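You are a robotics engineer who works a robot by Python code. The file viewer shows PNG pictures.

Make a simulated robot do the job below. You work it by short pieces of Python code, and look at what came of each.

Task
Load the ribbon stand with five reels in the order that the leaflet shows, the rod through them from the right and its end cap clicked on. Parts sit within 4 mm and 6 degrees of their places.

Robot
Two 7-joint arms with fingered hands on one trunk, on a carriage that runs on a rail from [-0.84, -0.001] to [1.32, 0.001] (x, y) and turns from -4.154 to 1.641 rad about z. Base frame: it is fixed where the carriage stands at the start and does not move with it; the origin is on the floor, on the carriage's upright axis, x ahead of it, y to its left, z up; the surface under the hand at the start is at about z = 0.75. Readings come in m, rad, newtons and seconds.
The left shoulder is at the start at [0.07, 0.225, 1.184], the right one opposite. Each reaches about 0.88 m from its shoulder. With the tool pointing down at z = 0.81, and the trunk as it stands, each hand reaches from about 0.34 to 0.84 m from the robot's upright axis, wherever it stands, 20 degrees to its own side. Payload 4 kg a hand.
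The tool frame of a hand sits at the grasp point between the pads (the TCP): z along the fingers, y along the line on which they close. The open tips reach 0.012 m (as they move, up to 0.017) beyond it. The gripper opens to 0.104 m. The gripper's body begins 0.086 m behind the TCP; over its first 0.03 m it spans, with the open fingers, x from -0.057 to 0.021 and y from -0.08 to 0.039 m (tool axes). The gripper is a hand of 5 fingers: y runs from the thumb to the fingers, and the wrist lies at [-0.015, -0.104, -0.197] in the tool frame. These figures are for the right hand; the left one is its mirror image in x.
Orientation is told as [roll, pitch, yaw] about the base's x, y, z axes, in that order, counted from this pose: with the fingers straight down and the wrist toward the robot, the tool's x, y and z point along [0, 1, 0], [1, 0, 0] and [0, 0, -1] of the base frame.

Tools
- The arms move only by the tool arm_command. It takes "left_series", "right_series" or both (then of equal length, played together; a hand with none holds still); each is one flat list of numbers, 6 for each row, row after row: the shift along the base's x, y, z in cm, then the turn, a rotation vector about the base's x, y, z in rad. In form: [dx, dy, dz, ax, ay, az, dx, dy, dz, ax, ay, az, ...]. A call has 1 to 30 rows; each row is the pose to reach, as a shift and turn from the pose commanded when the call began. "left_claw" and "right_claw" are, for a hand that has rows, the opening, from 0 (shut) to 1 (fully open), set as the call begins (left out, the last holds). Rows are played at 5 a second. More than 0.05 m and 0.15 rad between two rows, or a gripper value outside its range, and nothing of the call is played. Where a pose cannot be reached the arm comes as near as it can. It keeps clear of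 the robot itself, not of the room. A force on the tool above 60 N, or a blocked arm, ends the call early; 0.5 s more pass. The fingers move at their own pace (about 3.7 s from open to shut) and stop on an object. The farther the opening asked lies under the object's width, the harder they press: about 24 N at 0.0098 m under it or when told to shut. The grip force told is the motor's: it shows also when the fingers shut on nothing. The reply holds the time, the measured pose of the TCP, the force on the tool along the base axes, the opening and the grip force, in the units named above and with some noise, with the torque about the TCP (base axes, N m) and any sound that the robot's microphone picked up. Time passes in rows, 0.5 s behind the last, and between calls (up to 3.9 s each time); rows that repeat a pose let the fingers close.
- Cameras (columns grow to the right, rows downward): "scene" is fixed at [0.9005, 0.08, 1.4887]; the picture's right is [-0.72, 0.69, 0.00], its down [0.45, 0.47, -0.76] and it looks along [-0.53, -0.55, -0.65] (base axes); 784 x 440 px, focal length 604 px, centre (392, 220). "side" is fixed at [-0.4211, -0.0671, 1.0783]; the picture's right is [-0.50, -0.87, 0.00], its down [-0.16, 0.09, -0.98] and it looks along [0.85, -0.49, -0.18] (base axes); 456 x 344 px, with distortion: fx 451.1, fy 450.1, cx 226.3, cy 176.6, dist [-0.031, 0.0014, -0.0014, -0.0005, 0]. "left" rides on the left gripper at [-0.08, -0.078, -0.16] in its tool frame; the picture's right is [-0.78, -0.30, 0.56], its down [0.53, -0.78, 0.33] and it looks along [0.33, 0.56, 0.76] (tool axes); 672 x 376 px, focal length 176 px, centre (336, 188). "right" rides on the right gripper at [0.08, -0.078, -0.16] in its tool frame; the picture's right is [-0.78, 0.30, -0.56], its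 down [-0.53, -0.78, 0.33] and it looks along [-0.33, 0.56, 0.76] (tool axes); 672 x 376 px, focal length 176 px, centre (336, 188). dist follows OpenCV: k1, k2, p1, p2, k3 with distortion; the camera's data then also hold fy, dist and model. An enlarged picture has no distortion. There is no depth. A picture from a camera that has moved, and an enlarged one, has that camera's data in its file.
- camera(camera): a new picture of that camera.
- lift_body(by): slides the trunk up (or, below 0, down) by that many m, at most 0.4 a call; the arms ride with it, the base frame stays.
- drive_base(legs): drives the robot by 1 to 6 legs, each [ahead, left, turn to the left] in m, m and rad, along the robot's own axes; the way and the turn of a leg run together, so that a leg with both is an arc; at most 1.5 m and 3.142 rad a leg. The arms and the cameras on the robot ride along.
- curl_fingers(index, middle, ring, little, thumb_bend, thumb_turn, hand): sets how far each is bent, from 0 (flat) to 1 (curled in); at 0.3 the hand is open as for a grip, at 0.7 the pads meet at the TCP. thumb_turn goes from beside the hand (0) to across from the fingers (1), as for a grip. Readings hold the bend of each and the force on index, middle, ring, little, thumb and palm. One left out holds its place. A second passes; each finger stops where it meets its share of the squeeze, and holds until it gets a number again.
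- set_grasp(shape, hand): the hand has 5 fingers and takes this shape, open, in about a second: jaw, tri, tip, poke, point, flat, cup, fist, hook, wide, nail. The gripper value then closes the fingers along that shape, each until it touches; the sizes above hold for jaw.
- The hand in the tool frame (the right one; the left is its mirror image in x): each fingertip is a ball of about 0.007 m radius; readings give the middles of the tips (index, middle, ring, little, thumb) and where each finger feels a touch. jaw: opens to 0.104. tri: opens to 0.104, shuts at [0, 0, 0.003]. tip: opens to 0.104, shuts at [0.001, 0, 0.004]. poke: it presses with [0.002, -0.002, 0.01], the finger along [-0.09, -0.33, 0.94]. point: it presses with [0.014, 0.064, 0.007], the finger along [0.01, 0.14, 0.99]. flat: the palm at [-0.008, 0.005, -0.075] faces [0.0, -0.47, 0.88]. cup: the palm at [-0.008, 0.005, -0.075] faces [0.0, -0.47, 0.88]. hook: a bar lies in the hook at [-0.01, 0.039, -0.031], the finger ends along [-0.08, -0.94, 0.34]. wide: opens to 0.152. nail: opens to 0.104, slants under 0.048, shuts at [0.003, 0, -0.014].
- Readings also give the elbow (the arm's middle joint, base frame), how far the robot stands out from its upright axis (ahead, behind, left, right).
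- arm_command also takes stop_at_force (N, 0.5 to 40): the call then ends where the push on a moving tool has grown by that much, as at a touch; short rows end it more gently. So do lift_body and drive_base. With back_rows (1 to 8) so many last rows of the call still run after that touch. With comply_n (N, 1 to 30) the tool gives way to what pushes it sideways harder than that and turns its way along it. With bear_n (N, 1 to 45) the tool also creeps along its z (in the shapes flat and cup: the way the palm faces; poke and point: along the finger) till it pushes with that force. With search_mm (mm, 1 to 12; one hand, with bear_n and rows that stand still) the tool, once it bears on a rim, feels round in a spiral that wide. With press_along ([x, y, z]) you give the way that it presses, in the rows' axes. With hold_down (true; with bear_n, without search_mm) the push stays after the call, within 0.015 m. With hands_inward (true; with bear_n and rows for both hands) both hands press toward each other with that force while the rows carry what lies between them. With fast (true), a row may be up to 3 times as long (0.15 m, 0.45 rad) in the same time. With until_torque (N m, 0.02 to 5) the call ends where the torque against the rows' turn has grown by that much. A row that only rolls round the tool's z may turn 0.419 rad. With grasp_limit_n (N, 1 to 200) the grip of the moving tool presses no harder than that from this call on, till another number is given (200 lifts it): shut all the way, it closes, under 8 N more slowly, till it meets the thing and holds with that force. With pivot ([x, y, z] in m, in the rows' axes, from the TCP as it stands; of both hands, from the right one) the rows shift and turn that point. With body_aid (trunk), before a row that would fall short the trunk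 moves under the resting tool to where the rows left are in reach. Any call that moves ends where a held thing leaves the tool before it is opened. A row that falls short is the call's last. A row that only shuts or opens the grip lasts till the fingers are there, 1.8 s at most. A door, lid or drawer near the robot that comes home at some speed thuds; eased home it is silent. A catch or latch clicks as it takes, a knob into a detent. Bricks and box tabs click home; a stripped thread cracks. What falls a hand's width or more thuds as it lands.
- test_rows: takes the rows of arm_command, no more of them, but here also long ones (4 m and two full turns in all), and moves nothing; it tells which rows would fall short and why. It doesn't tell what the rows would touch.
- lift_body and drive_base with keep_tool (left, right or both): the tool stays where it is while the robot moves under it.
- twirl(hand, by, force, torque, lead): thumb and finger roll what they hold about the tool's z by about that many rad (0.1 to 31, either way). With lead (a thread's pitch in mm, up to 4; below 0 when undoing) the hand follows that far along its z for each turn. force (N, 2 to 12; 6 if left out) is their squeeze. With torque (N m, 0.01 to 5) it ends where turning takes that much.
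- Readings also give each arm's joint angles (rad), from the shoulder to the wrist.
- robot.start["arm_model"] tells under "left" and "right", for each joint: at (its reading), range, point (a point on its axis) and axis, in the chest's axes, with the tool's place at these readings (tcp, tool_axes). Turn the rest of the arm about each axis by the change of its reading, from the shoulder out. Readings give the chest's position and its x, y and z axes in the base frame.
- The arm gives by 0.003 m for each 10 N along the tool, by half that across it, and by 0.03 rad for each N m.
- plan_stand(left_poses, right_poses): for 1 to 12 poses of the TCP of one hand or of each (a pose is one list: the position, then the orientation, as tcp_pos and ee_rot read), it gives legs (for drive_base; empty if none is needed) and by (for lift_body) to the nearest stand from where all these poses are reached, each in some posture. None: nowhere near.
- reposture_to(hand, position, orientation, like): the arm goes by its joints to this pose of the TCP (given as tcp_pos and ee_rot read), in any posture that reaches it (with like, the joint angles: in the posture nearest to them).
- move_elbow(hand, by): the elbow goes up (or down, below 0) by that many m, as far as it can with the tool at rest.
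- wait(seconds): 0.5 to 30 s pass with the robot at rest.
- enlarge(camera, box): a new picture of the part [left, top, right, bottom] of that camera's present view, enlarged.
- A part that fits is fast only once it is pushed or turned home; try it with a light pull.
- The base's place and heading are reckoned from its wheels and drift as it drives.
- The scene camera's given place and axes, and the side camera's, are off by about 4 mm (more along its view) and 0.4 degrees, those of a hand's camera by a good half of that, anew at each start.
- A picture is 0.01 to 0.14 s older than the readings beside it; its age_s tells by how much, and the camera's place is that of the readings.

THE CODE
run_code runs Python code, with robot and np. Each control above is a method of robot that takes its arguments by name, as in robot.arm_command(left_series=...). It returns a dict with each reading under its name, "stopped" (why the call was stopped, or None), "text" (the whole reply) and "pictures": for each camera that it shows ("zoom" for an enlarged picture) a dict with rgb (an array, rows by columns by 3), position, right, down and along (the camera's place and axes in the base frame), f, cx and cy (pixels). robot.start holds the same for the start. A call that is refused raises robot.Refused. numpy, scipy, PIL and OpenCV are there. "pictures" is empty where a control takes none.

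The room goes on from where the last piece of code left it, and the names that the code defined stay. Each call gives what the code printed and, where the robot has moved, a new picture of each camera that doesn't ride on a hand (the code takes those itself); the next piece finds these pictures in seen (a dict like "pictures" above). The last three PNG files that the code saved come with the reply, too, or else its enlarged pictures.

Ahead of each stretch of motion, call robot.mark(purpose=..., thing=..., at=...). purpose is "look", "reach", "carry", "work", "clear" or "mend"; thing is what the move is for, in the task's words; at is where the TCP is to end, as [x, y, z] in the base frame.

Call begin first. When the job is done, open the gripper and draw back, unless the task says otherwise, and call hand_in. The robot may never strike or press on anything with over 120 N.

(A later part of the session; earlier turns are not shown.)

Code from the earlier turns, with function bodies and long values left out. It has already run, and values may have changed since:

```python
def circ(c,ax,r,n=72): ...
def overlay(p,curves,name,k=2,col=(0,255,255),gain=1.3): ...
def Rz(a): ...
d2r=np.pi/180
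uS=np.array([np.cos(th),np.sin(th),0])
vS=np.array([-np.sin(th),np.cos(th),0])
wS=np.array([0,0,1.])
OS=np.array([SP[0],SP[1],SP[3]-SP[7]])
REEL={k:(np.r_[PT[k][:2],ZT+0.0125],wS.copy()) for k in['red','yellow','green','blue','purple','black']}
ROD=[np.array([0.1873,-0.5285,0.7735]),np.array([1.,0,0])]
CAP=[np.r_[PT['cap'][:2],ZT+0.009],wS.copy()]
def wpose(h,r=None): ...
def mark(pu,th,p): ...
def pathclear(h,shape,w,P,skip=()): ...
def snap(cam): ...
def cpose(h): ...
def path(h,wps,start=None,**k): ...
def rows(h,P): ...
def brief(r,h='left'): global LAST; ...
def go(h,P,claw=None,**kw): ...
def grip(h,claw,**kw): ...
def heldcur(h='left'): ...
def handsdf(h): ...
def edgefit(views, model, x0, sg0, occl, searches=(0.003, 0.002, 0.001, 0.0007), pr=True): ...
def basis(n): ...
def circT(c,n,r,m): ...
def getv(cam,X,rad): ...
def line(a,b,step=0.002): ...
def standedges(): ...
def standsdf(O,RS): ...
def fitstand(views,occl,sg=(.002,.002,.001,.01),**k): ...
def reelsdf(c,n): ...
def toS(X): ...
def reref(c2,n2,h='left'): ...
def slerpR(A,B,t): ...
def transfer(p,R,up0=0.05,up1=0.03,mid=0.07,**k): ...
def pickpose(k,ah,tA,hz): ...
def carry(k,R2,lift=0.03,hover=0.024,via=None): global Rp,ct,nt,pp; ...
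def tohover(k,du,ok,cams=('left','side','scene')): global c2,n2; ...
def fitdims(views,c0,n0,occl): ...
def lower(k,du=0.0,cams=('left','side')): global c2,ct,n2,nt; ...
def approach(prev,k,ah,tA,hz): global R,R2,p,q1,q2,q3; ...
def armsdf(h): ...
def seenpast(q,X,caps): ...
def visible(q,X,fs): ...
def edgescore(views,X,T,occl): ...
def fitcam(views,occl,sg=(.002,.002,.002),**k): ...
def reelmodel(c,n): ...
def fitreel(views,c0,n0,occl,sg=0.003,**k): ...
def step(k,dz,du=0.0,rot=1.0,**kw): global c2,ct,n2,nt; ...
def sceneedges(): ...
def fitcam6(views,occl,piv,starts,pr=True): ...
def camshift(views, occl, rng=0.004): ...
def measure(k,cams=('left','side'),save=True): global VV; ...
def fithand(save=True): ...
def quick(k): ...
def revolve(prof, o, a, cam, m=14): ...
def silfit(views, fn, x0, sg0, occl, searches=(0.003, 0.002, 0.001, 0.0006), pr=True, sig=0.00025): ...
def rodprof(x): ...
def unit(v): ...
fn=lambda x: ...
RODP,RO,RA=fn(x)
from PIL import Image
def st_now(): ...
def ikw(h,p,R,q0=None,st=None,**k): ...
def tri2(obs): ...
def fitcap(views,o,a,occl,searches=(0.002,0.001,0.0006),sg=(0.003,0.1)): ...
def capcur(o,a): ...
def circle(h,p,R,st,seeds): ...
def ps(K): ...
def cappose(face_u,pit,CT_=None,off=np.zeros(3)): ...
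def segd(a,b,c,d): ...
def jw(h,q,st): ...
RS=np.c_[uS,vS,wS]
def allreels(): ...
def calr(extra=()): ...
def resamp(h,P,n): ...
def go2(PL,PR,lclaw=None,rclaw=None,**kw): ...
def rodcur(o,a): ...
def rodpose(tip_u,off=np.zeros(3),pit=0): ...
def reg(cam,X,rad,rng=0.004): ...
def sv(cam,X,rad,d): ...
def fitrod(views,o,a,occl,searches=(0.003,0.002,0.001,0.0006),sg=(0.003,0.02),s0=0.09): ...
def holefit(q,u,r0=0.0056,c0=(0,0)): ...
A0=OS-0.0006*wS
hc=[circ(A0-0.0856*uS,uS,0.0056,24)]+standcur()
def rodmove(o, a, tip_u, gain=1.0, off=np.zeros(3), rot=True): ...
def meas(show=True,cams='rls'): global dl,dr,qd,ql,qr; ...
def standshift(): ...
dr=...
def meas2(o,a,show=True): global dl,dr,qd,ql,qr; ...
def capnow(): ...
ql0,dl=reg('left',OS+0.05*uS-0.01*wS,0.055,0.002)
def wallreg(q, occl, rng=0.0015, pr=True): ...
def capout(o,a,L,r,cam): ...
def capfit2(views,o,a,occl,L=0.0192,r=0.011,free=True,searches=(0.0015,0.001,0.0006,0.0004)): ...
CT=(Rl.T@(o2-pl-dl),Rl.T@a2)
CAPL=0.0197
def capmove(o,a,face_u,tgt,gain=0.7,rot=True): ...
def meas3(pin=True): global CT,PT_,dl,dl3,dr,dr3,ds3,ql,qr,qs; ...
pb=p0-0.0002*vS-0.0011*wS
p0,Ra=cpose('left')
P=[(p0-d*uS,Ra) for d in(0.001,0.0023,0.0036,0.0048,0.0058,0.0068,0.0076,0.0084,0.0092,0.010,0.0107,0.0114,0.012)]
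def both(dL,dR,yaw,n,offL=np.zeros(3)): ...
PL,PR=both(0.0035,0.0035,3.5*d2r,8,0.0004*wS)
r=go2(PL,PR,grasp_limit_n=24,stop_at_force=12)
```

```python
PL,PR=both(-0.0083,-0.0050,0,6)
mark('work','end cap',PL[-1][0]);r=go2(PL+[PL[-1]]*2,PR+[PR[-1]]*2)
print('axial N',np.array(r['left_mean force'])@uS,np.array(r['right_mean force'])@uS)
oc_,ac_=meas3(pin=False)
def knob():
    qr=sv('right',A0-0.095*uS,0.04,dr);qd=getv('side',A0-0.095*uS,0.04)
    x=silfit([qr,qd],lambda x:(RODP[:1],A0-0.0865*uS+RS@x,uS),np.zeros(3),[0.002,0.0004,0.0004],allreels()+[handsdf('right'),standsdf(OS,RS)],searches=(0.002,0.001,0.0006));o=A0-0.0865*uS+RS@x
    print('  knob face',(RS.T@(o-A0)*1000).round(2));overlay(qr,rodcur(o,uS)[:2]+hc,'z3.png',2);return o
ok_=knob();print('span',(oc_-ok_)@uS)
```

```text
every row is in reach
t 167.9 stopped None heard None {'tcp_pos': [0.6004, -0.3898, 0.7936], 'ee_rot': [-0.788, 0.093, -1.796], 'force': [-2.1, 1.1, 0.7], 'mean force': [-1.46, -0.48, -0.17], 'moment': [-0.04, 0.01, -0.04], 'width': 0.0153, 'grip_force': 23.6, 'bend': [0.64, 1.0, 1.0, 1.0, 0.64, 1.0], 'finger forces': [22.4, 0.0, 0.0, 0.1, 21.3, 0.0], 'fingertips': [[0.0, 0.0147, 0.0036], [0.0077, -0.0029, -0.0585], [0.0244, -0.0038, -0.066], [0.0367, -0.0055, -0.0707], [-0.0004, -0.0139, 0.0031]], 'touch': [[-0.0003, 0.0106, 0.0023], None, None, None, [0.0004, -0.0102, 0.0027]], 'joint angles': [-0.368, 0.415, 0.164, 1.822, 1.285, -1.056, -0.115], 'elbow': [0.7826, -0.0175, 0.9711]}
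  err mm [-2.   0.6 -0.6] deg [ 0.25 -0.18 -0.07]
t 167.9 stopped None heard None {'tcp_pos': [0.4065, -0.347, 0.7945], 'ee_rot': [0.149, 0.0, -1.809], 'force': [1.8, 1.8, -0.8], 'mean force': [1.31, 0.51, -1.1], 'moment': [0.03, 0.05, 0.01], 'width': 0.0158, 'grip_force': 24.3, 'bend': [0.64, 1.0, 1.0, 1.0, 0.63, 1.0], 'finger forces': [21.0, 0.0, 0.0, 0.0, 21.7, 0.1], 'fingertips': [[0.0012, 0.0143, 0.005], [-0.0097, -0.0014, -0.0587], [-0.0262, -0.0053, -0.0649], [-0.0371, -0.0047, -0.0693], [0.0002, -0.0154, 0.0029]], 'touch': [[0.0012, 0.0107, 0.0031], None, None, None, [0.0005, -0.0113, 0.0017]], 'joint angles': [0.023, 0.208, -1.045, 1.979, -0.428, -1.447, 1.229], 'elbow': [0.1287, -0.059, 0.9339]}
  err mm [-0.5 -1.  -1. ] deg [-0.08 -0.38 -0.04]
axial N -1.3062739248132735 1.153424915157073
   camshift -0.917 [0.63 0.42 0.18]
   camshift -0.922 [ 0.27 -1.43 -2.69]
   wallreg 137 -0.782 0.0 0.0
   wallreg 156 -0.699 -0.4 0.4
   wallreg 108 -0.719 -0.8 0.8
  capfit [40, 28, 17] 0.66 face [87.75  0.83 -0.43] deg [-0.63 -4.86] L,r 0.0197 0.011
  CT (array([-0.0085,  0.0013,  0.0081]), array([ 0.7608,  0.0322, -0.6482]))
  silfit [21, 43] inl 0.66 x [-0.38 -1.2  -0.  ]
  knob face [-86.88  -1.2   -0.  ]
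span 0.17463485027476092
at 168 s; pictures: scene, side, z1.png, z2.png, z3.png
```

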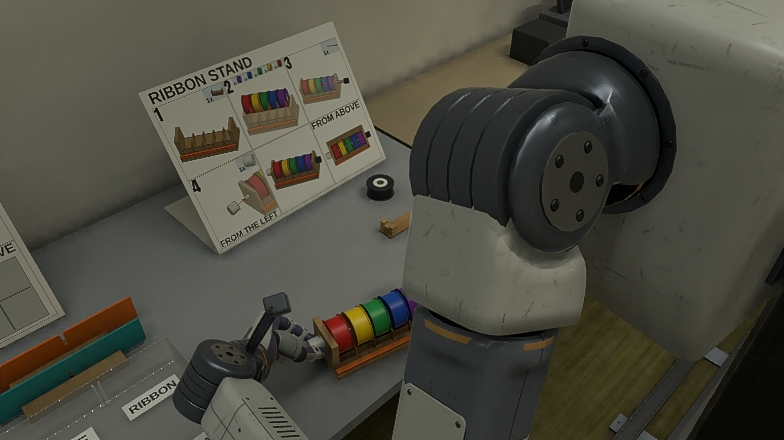

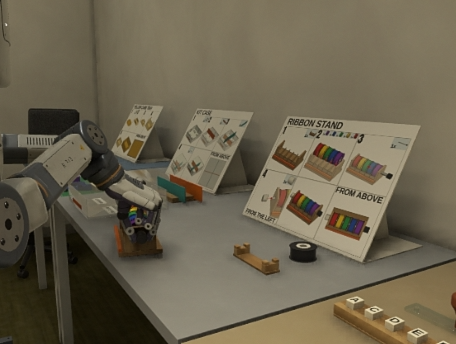

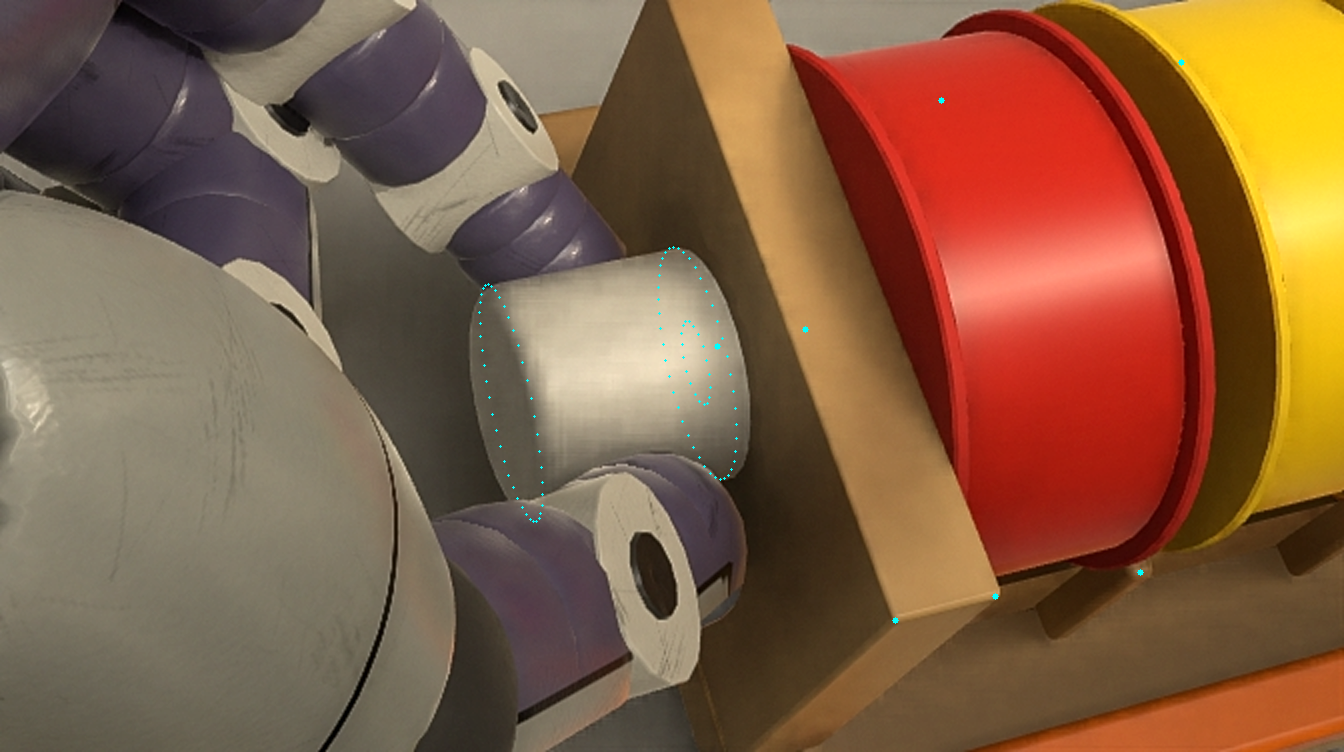

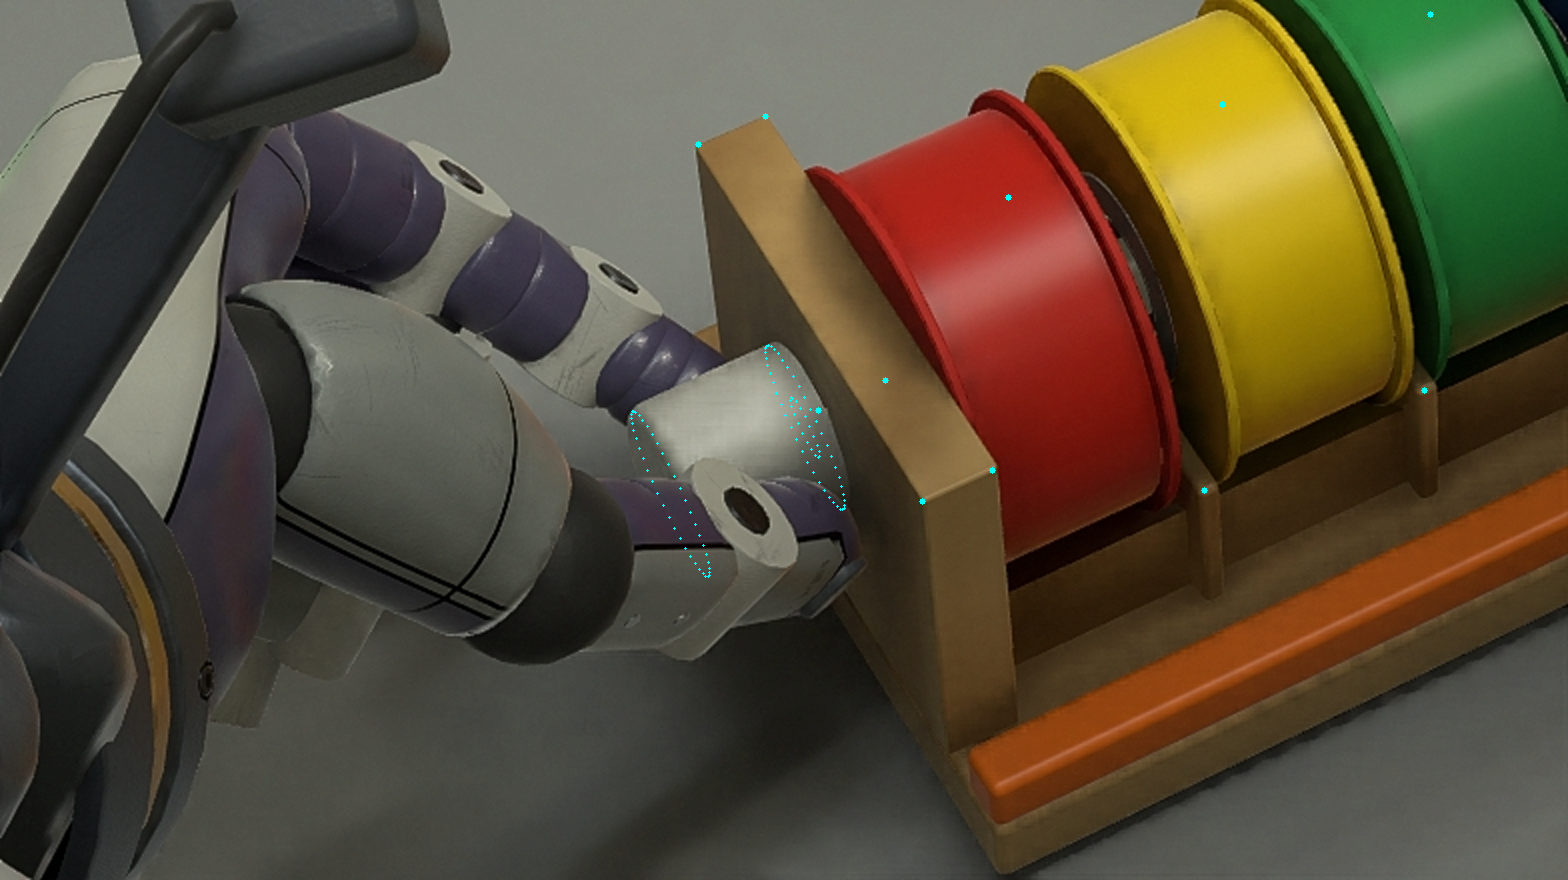

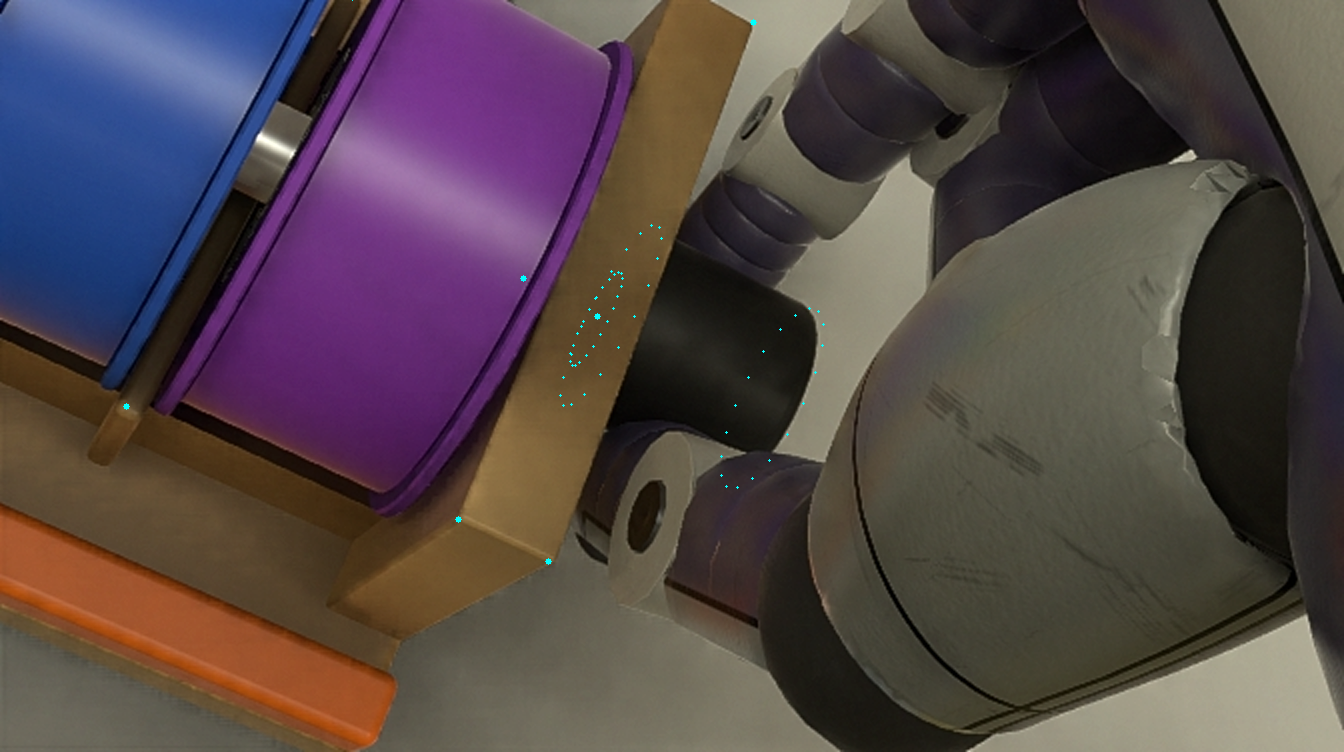

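```python
PL,PR=both(-0.0015,-0.0009,0,2)
r=go2(PL+[PL[-1]]*2,PR+[PR[-1]]*2)
print('axial N',np.array(r['left_mean force'])@uS,np.array(r['right_mean force'])@uS)
pl,Rl=wpose('left');CT=(Rl.T@(A0+0.0868*uS+0.0006*vS-0.0006*wS-pl-dl),Rl.T@uS)
oc_,ac_=meas3(pin=False);ok_=knob();print('span',(oc_-ok_)@uS)
```

```text
every row is in reach
t 168.8 stopped None heard None {'tcp_pos': [0.6017, -0.3904, 0.7933], 'ee_rot': [-0.79, 0.093, -1.798], 'force': [-3.6, 1.8, -0.5], 'mean force': [-3.76, 0.99, 0.06], 'moment': [-0.03, 0.0, -0.1], 'width': 0.0153, 'grip_force': 24.1, 'bend': [0.64, 1.0, 1.0, 1.0, 0.64, 1.0], 'finger forces': [22.8, 0.0, 0.0, 0.0, 21.3, 0.0], 'fingertips': [[0.0, 0.0147, 0.0036], [0.0077, -0.0029, -0.0585], [0.0244, -0.0038, -0.066], [0.0367, -0.0055, -0.0707], [-0.0004, -0.0139, 0.0031]], 'touch': [[0.0004, 0.0108, 0.0018], None, None, None, [-0.0001, -0.0103, 0.0026]], 'joint angles': [-0.365, 0.415, 0.162, 1.819, 1.286, -1.058, -0.115], 'elbow': [0.7798, -0.0139, 0.9733]}
  err mm [-2.2  0.3 -0.9] deg [ 0.27 -0.07 -0.17]
t 168.8 stopped None heard None {'tcp_pos': [0.406, -0.347, 0.7944], 'ee_rot': [0.149, 0.0, -1.809], 'force': [3.6, 0.4, -1.2], 'mean force': [3.54, 0.01, -0.77], 'moment': [0.06, 0.02, 0.01], 'width': 0.0158, 'grip_force': 23.8, 'bend': [0.64, 1.0, 1.0, 1.0, 0.63, 1.0], 'finger forces': [21.3, 0.1, 0.0, 0.1, 21.8, 0.0], 'fingertips': [[0.0012, 0.0143, 0.005], [-0.0097, -0.0014, -0.0587], [-0.0262, -0.0053, -0.0649], [-0.0371, -0.0047, -0.0693], [0.0015, -0.0161, 0.0033]], 'touch': [[0.001, 0.0102, 0.0028], None, None, None, [0.0014, -0.0112, 0.0017]], 'joint angles': [0.023, 0.209, -1.045, 1.981, -0.428, -1.443, 1.229], 'elbow': [0.1291, -0.0563, 0.9306]}
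  err mm [-0.1 -1.2 -1.1] deg [-0.08 -0.38 -0.04]
axial N -3.887356408193 3.438472740666884
   camshift -0.919 [1.89 1.17 0.09]
   camshift -0.906 [ 0.29 -1.43 -2.28]
   wallreg 139 -0.788 0.0 -0.1
   wallreg 156 -0.682 -0.3 0.4
   wallreg 108 -0.715 -0.6 1.1
  capfit [54, 44, 17] 0.88 face [87.31 -0.07 -0.92] deg [0.95 0.43] L,r 0.0197 0.011
  CT (array([-0.0087,  0.0012,  0.0087]), array([ 0.6988, -0.0058, -0.7153]))
  silfit [22, 43] inl 0.6 x [-0.3  -1.23 -0.19]
  knob face [-86.8   -1.23  -0.19]
span 0.17410980402704754
at 169 s; pictures: scene, side, z1.png, z2.png, z3.png
```

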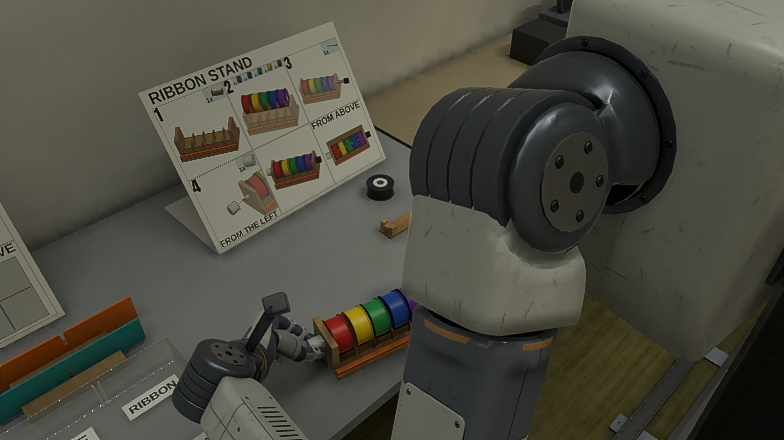

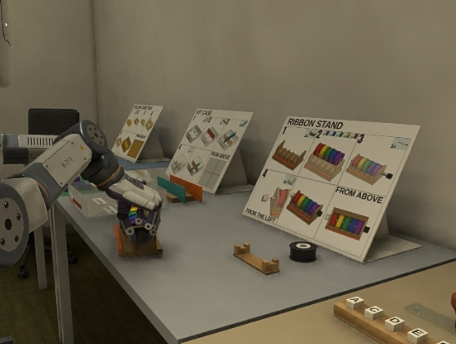

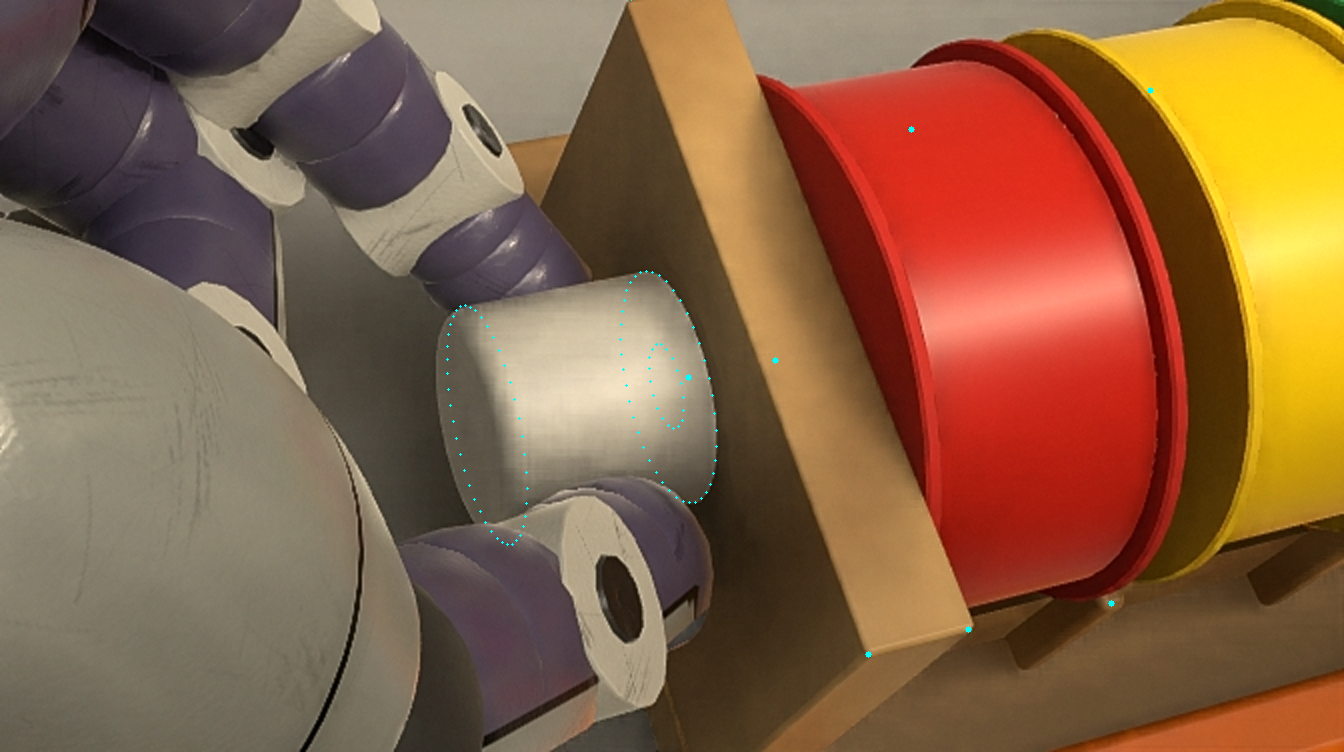

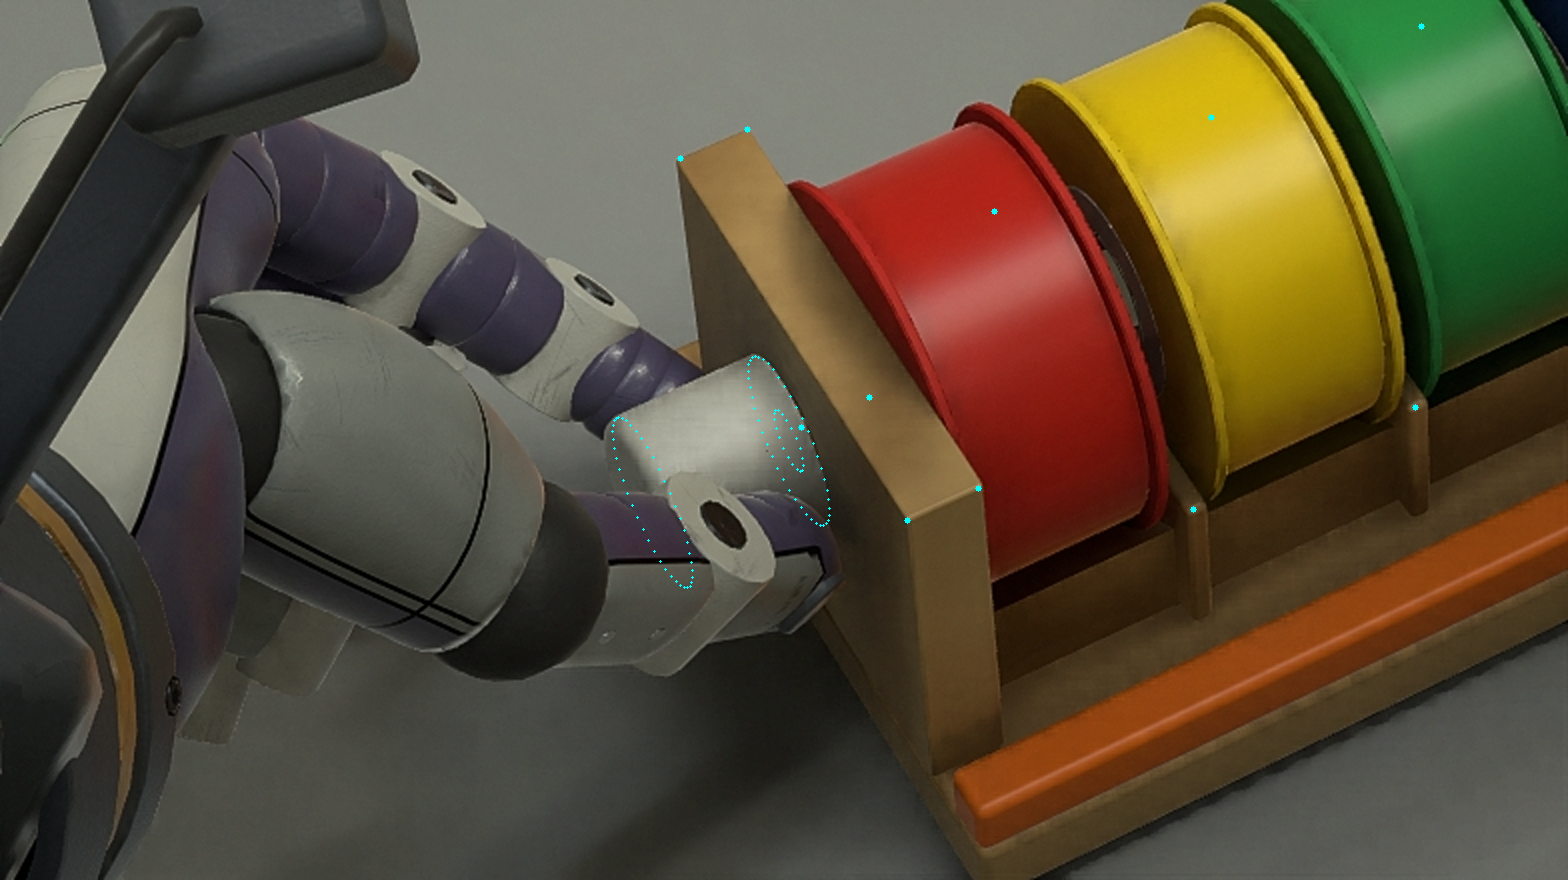

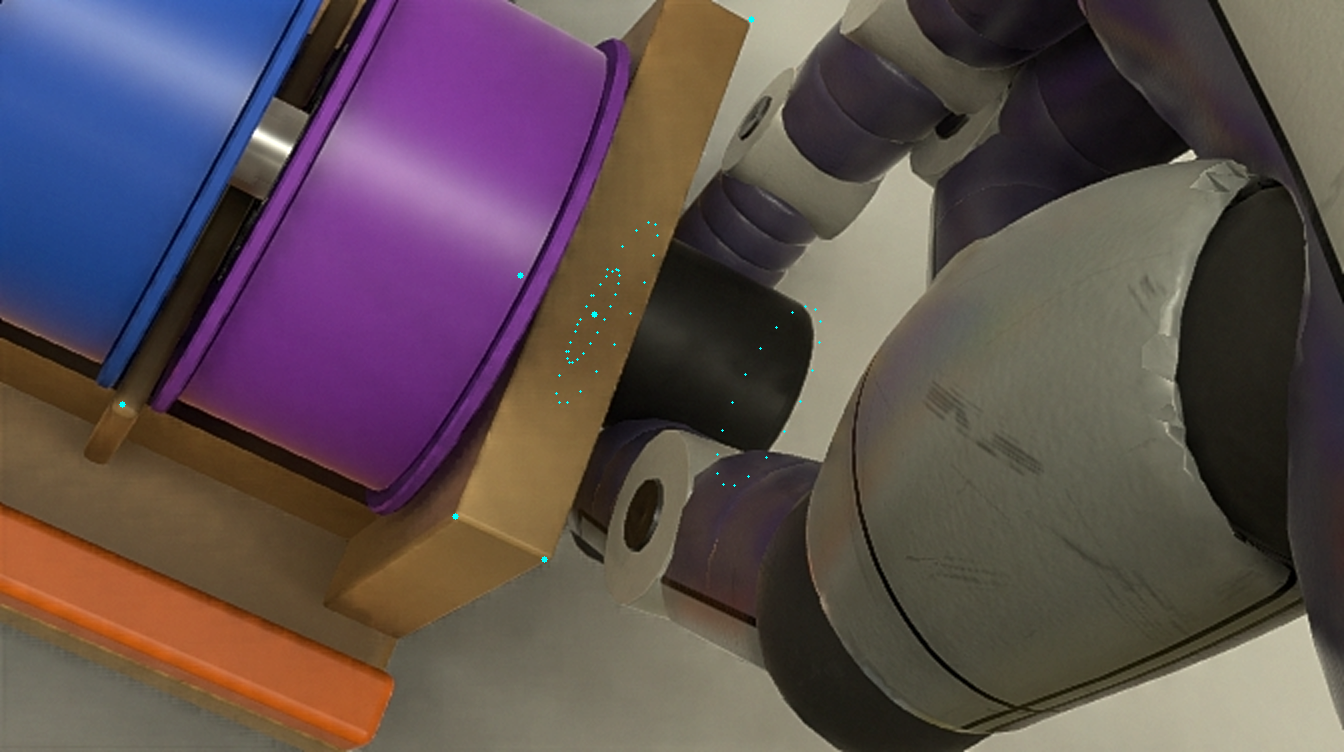

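```python
ROD[0],ROD[1]=ok_.copy(),uS.copy();CAP[0],CAP[1]=oc_+0.01*uS,uS.copy()
p0,Ra=cpose('left');p1,Rb=cpose('right')
PL=path('left',[(p0+0.012*uS+0.016*wS,Ra),(p0+0.05*uS+0.12*wS,Ra)],vs=0.016)
PR=resamp('right',path('right',[(p1-0.012*uS+0.014*wS,Rb),(p1-0.075*uS-0.03*vS+0.12*wS,Rb)],vs=0.018),len(PL))
print(pathclear('left','tip',0.04,PL),pathclear('left','tip',0.104,PL[2:]),pathclear('right','tip',0.04,PR),pathclear('right','tip',0.104,PR[2:]))
mark('clear','end cap',PL[-1][0]);r=go2([(p0,Ra)]*5+PL,[(p1,Rb)]*5+PR,lclaw=1.0,rclaw=1.0)
for cam,nm,X,rad in(('right','z1.png',OS,0.11),('left','z2.png',OS+0.02*uS,0.09),('side','z3.png',OS-0.05*uS,0.06)):
    q=getv(cam,X,rad);Image.fromarray(q['rgb']).resize((q['rgb'].shape[1]*2,q['rgb'].shape[0]*2),Image.BICUBIC).save(nm)
```

```text
[(6.5, 'cap', 'idxtip', 0), (10.7, 'wallL', 'thtip', 0), (11.9, 'rod', 'idxtip', 0), (22.4, 'red', 'thtip', 0), (70.9, 'box', 'lit', 5)] [(34.6, 'wallL', 'idxtip', 0), (40.1, 'cap', 'mid', 0), (47.7, 'box', 'palm', 0), (48.5, 'red', 'idxtip', 0)] [(6.6, 'wallR', 'idx', 0), (8.4, 'rod', 'idxtip', 0), (19.9, 'purple', 'idx', 0), (25.1, 'base', 'idxtip', 0), (106.9, 'table', 'thtip', 5)] [(36.1, 'wallR', 'thtip', 0), (41.7, 'rod', 'mid', 0), (50.8, 'purple', 'thtip', 0), (56.6, 'base', 'thtip', 0), (91.5, 'table', 'thtip', 2)]
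every row is in reach
t 174.0 stopped None heard None {'tcp_pos': [0.6521, -0.4018, 0.9141], 'ee_rot': [-0.787, 0.092, -1.794], 'force': [0.7, 0.4, 0.4], 'moment': [-0.01, 0.0, 0.01], 'width': 0.0974, 'grip_force': 0.1, 'bend': [0.3, 0.93, 0.95, 0.96, 0.35, 0.97], 'finger forces': [0.0, 0.0, 0.1, 0.0, 0.1, 0.1], 'fingertips': [[-0.0004, 0.0594, 0.0017], [0.009, -0.0034, -0.0476], [0.0258, -0.0068, -0.0561], [0.037, -0.0078, -0.0621], [-0.0001, -0.0599, 0.0009]], 'joint angles': [-0.384, 0.599, 0.365, 2.035, 1.422, -1.223, 0.124], 'elbow': [0.8369, -0.0299, 1.0059]}
  err mm [-0.3  0.8 -0.1] deg [ 0.18 -0.22  0.04]
t 174.0 stopped None heard None {'tcp_pos': [0.3264, -0.355, 0.9147], 'ee_rot': [0.148, 0.001, -1.809], 'force': [0.0, -0.7, 1.1], 'moment': [0.02, -0.01, 0.01], 'width': 0.0903, 'grip_force': 0.1, 'bend': [0.31, 0.93, 0.95, 0.96, 0.35, 0.97], 'finger forces': [0.0, 0.0, 0.0, 0.0, 0.0, 0.1], 'fingertips': [[0.0013, 0.0594, 0.002], [-0.0089, -0.0036, -0.047], [-0.0248, -0.0069, -0.0557], [-0.037, -0.0078, -0.0611], [0.0003, -0.0584, 0.0013]], 'joint angles': [0.108, 0.328, -0.864, 2.375, -0.201, -1.744, 1.04], 'elbow': [0.0854, -0.0826, 0.9456]}
  err mm [ 0.2  2.2 -0.8] deg [-0.01 -0.34 -0.04]
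at 175 s; pictures: scene, side, z1.png, z2.png, z3.png
```

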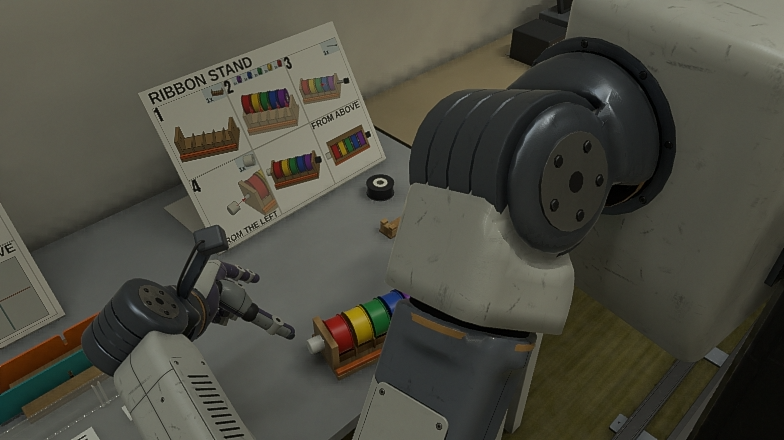

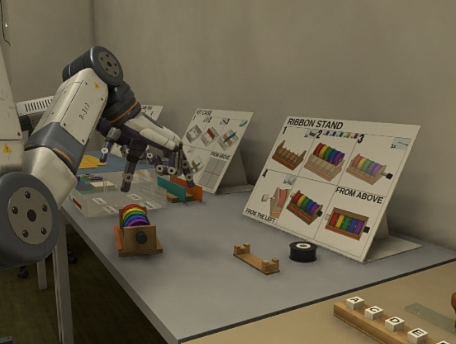

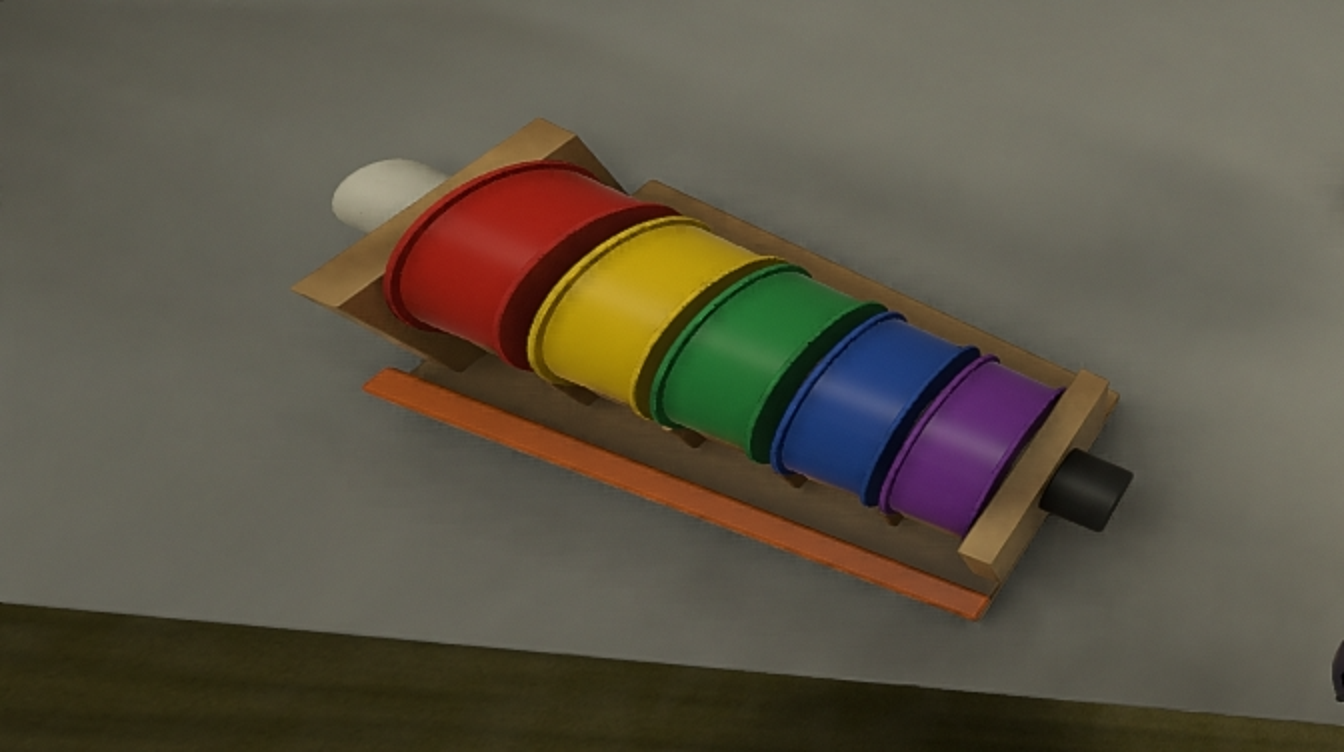

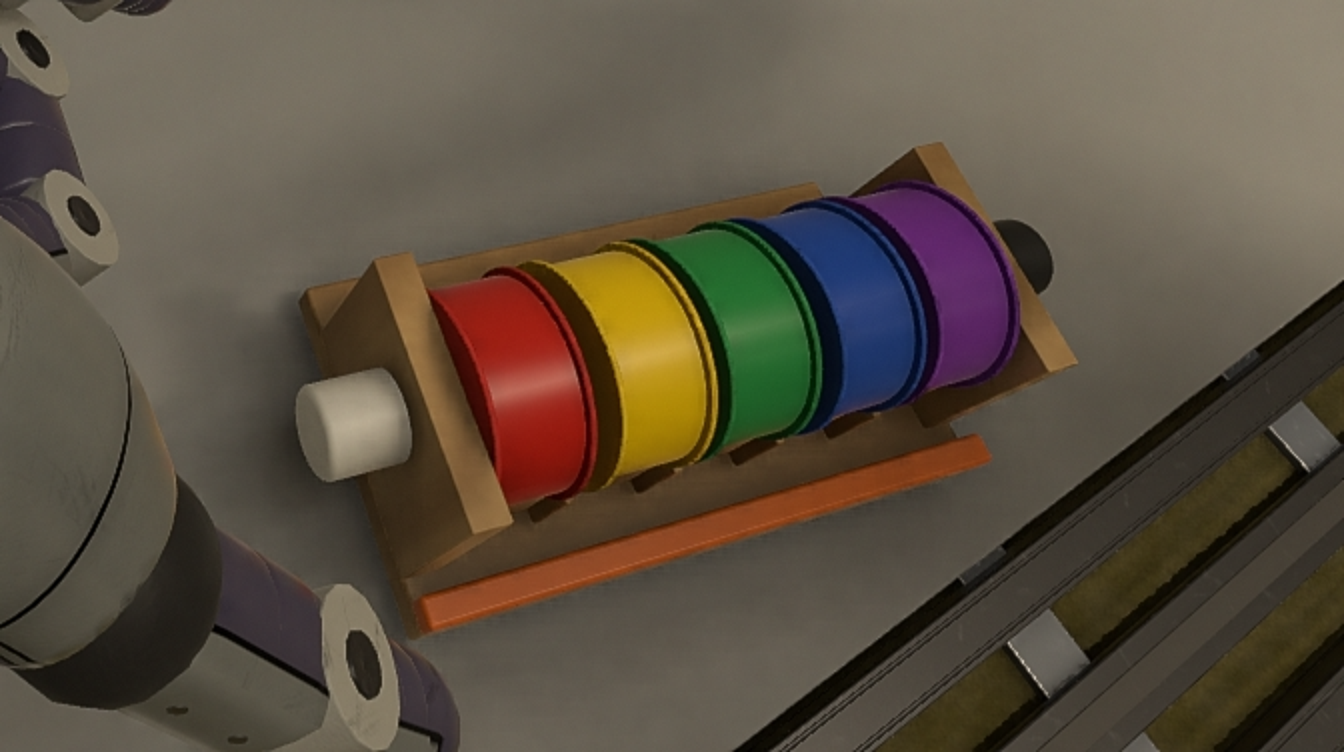

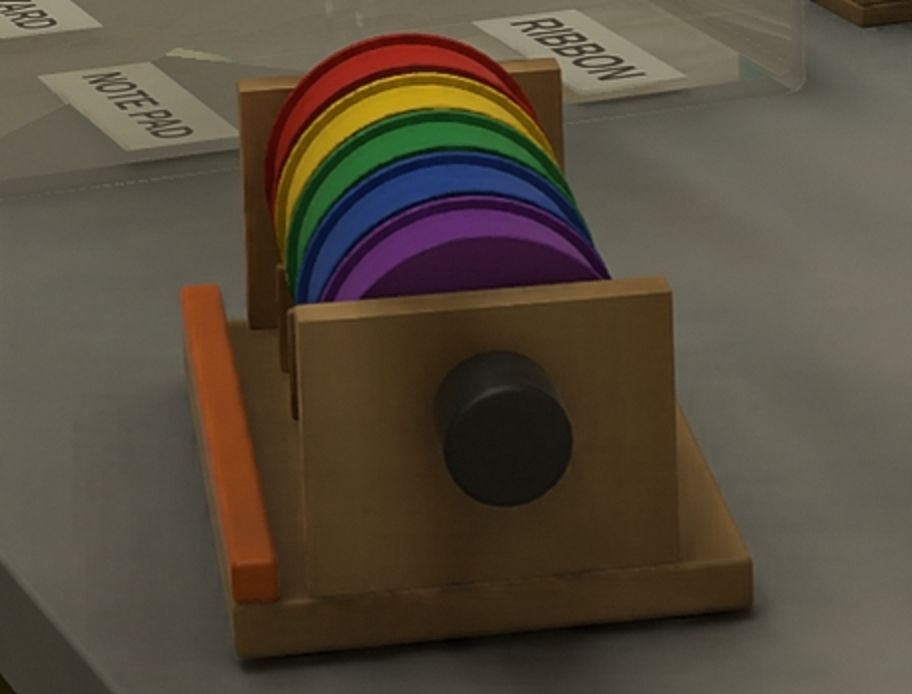

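```python
ql0,dl=reg('left',OS-0.01*wS,0.08,0.004);qr0,dr=reg('right',OS-0.02*uS-0.01*wS,0.08,0.004)
names=['red','yellow','green','blue','purple'];cur=[]
for k,u in zip(names,(0.062,0.031,0,-0.031,-0.062)):
    c=A0+u*uS;V=[sv('left',c,0.04,dl),sv('right',c,0.04,dr),getv('side',c,0.04)]+([getv('scene',c,0.04)] if u>=0 else [])
    out=fitreel(V,c,uS,[reelsdf(*REEL[j]) for j in names if j!=k]+[standsdf(OS,RS)])
    cc,nn=out[0],out[1];print(k,'off mm',(RS.T@(cc-c)*1000).round(1),'tilt deg',round(float(np.arccos(min(1,abs(nn@uS)))/d2r),1));cur+=[circ(cc+s*0.0128*nn,nn,0.02785,50) for s in(1,-1)]
X=A0+0.097*uS;o,a,_,_=capfit2([sv('left',X,0.03,dl),getv('scene',X,0.03)],A0+0.0873*uS-0.0006*wS,uS,allreels()+[standsdf(OS,RS)],L=CAPL,free=False);knob()
overlay(ql0,cur+capcur(o,a),'z1.png',2)
r=robot.enlarge(camera='scene',box=[225,70,385,200]);Image.fromarray(r['pictures']['zoom']['rgb']).save('z2.png')
```

```text
   camshift -0.852 [ 1.33  0.18 -0.71]
   camshift -0.778 [ 0.74  0.87 -1.23]
  fit [58, 76, 73, 59] inl 0.79 dx(mm,mrad) [  1.4  -0.4  -0.9   0.7 -27.6]
red off mm [ 1.4 -0.  -0.9] tilt deg 1.6
  fit [75, 75, 74, 110] inl 0.74 dx(mm,mrad) [ -0.5  -0.2  -0.7  -1.2 -17.8]
yellow off mm [-0.4 -0.3 -0.7] tilt deg 1.0
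  fit [75, 88, 70, 54] inl 0.87 dx(mm,mrad) [  0.1  -0.5  -0.5 -11.6   2.4]
green off mm [ 0.2 -0.5 -0.5] tilt deg 0.7
  fit [75, 114, 62] inl 0.9 dx(mm,mrad) [  0.   -0.6  -0.1 -11.5 -29.5]
blue off mm [ 0.2 -0.5 -0.1] tilt deg 1.8
  fit [75, 114, 47] inl 0.92 dx(mm,mrad) [ 0.3 -1.2 -0.4 -7.1 -6.2]
purple off mm [ 0.6 -1.1 -0.4] tilt deg 0.5
  capfit [65, 65] 0.9 face [87.83  0.34 -0.36] deg [0.74 0.5 ] L,r 0.0197 0.01104
  silfit [56, 56] inl 0.76 x [ 0.14 -2.1  -0.25]
  knob face [-86.36  -2.1   -0.25]
at 189 s; pictures: z3.png, z1.png, z2.png
```

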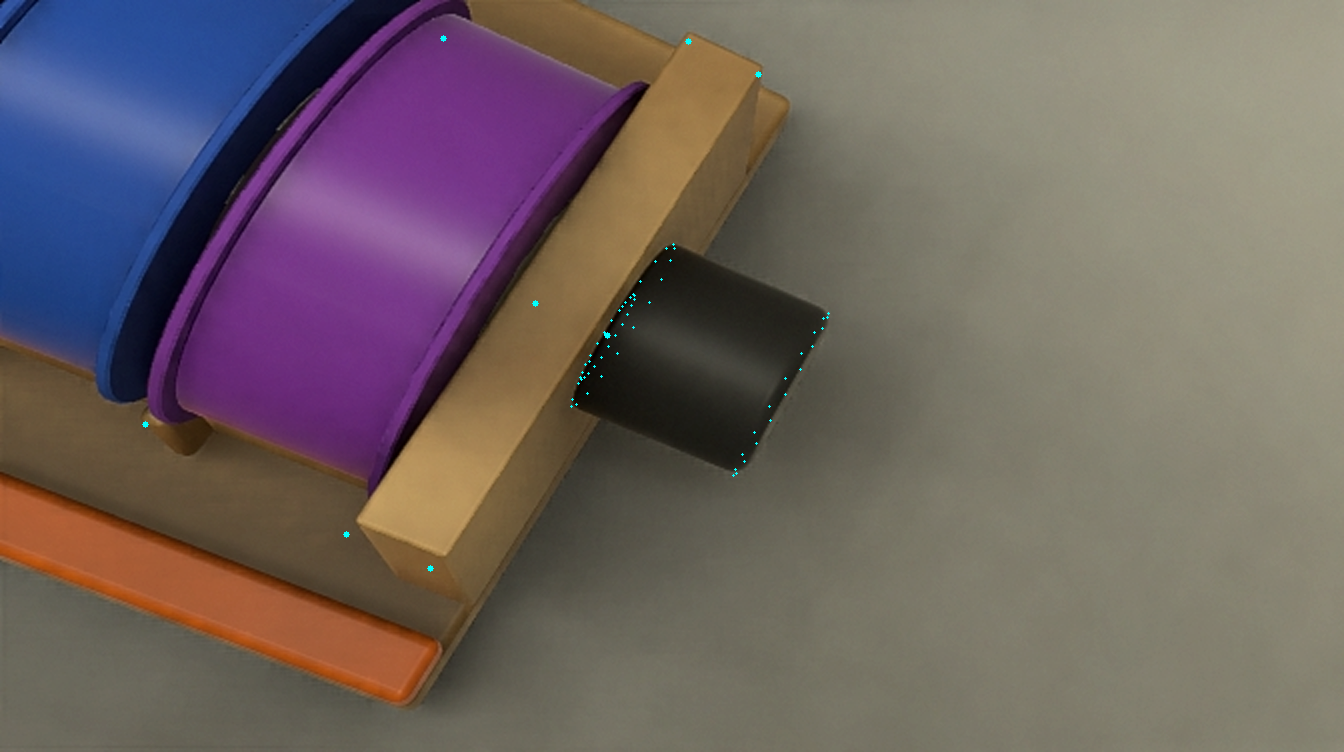

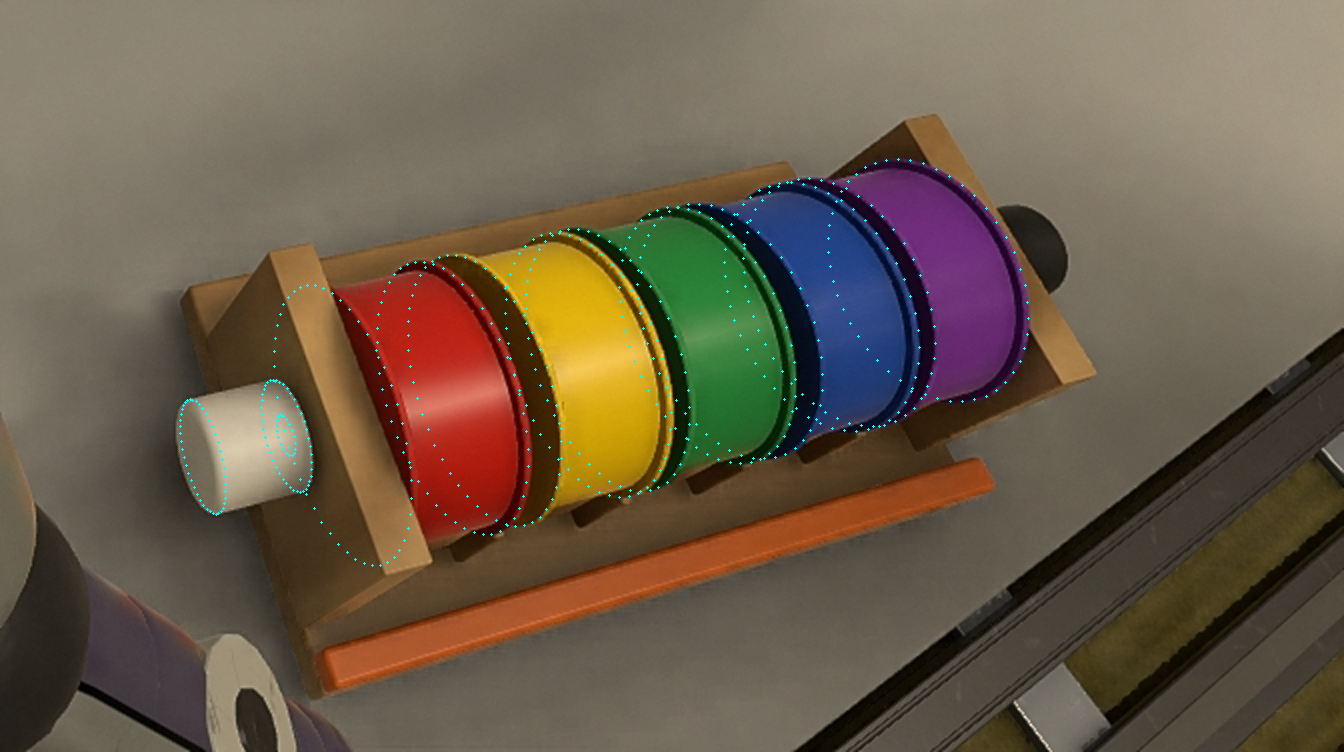

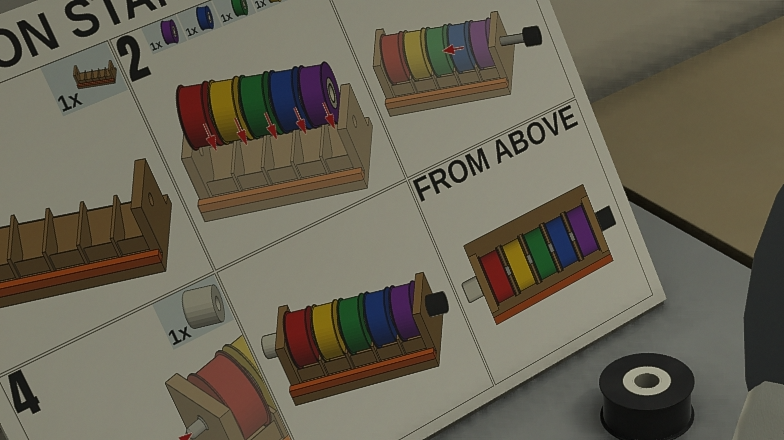

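Request:
hand_in()

```text
Handed in.
```

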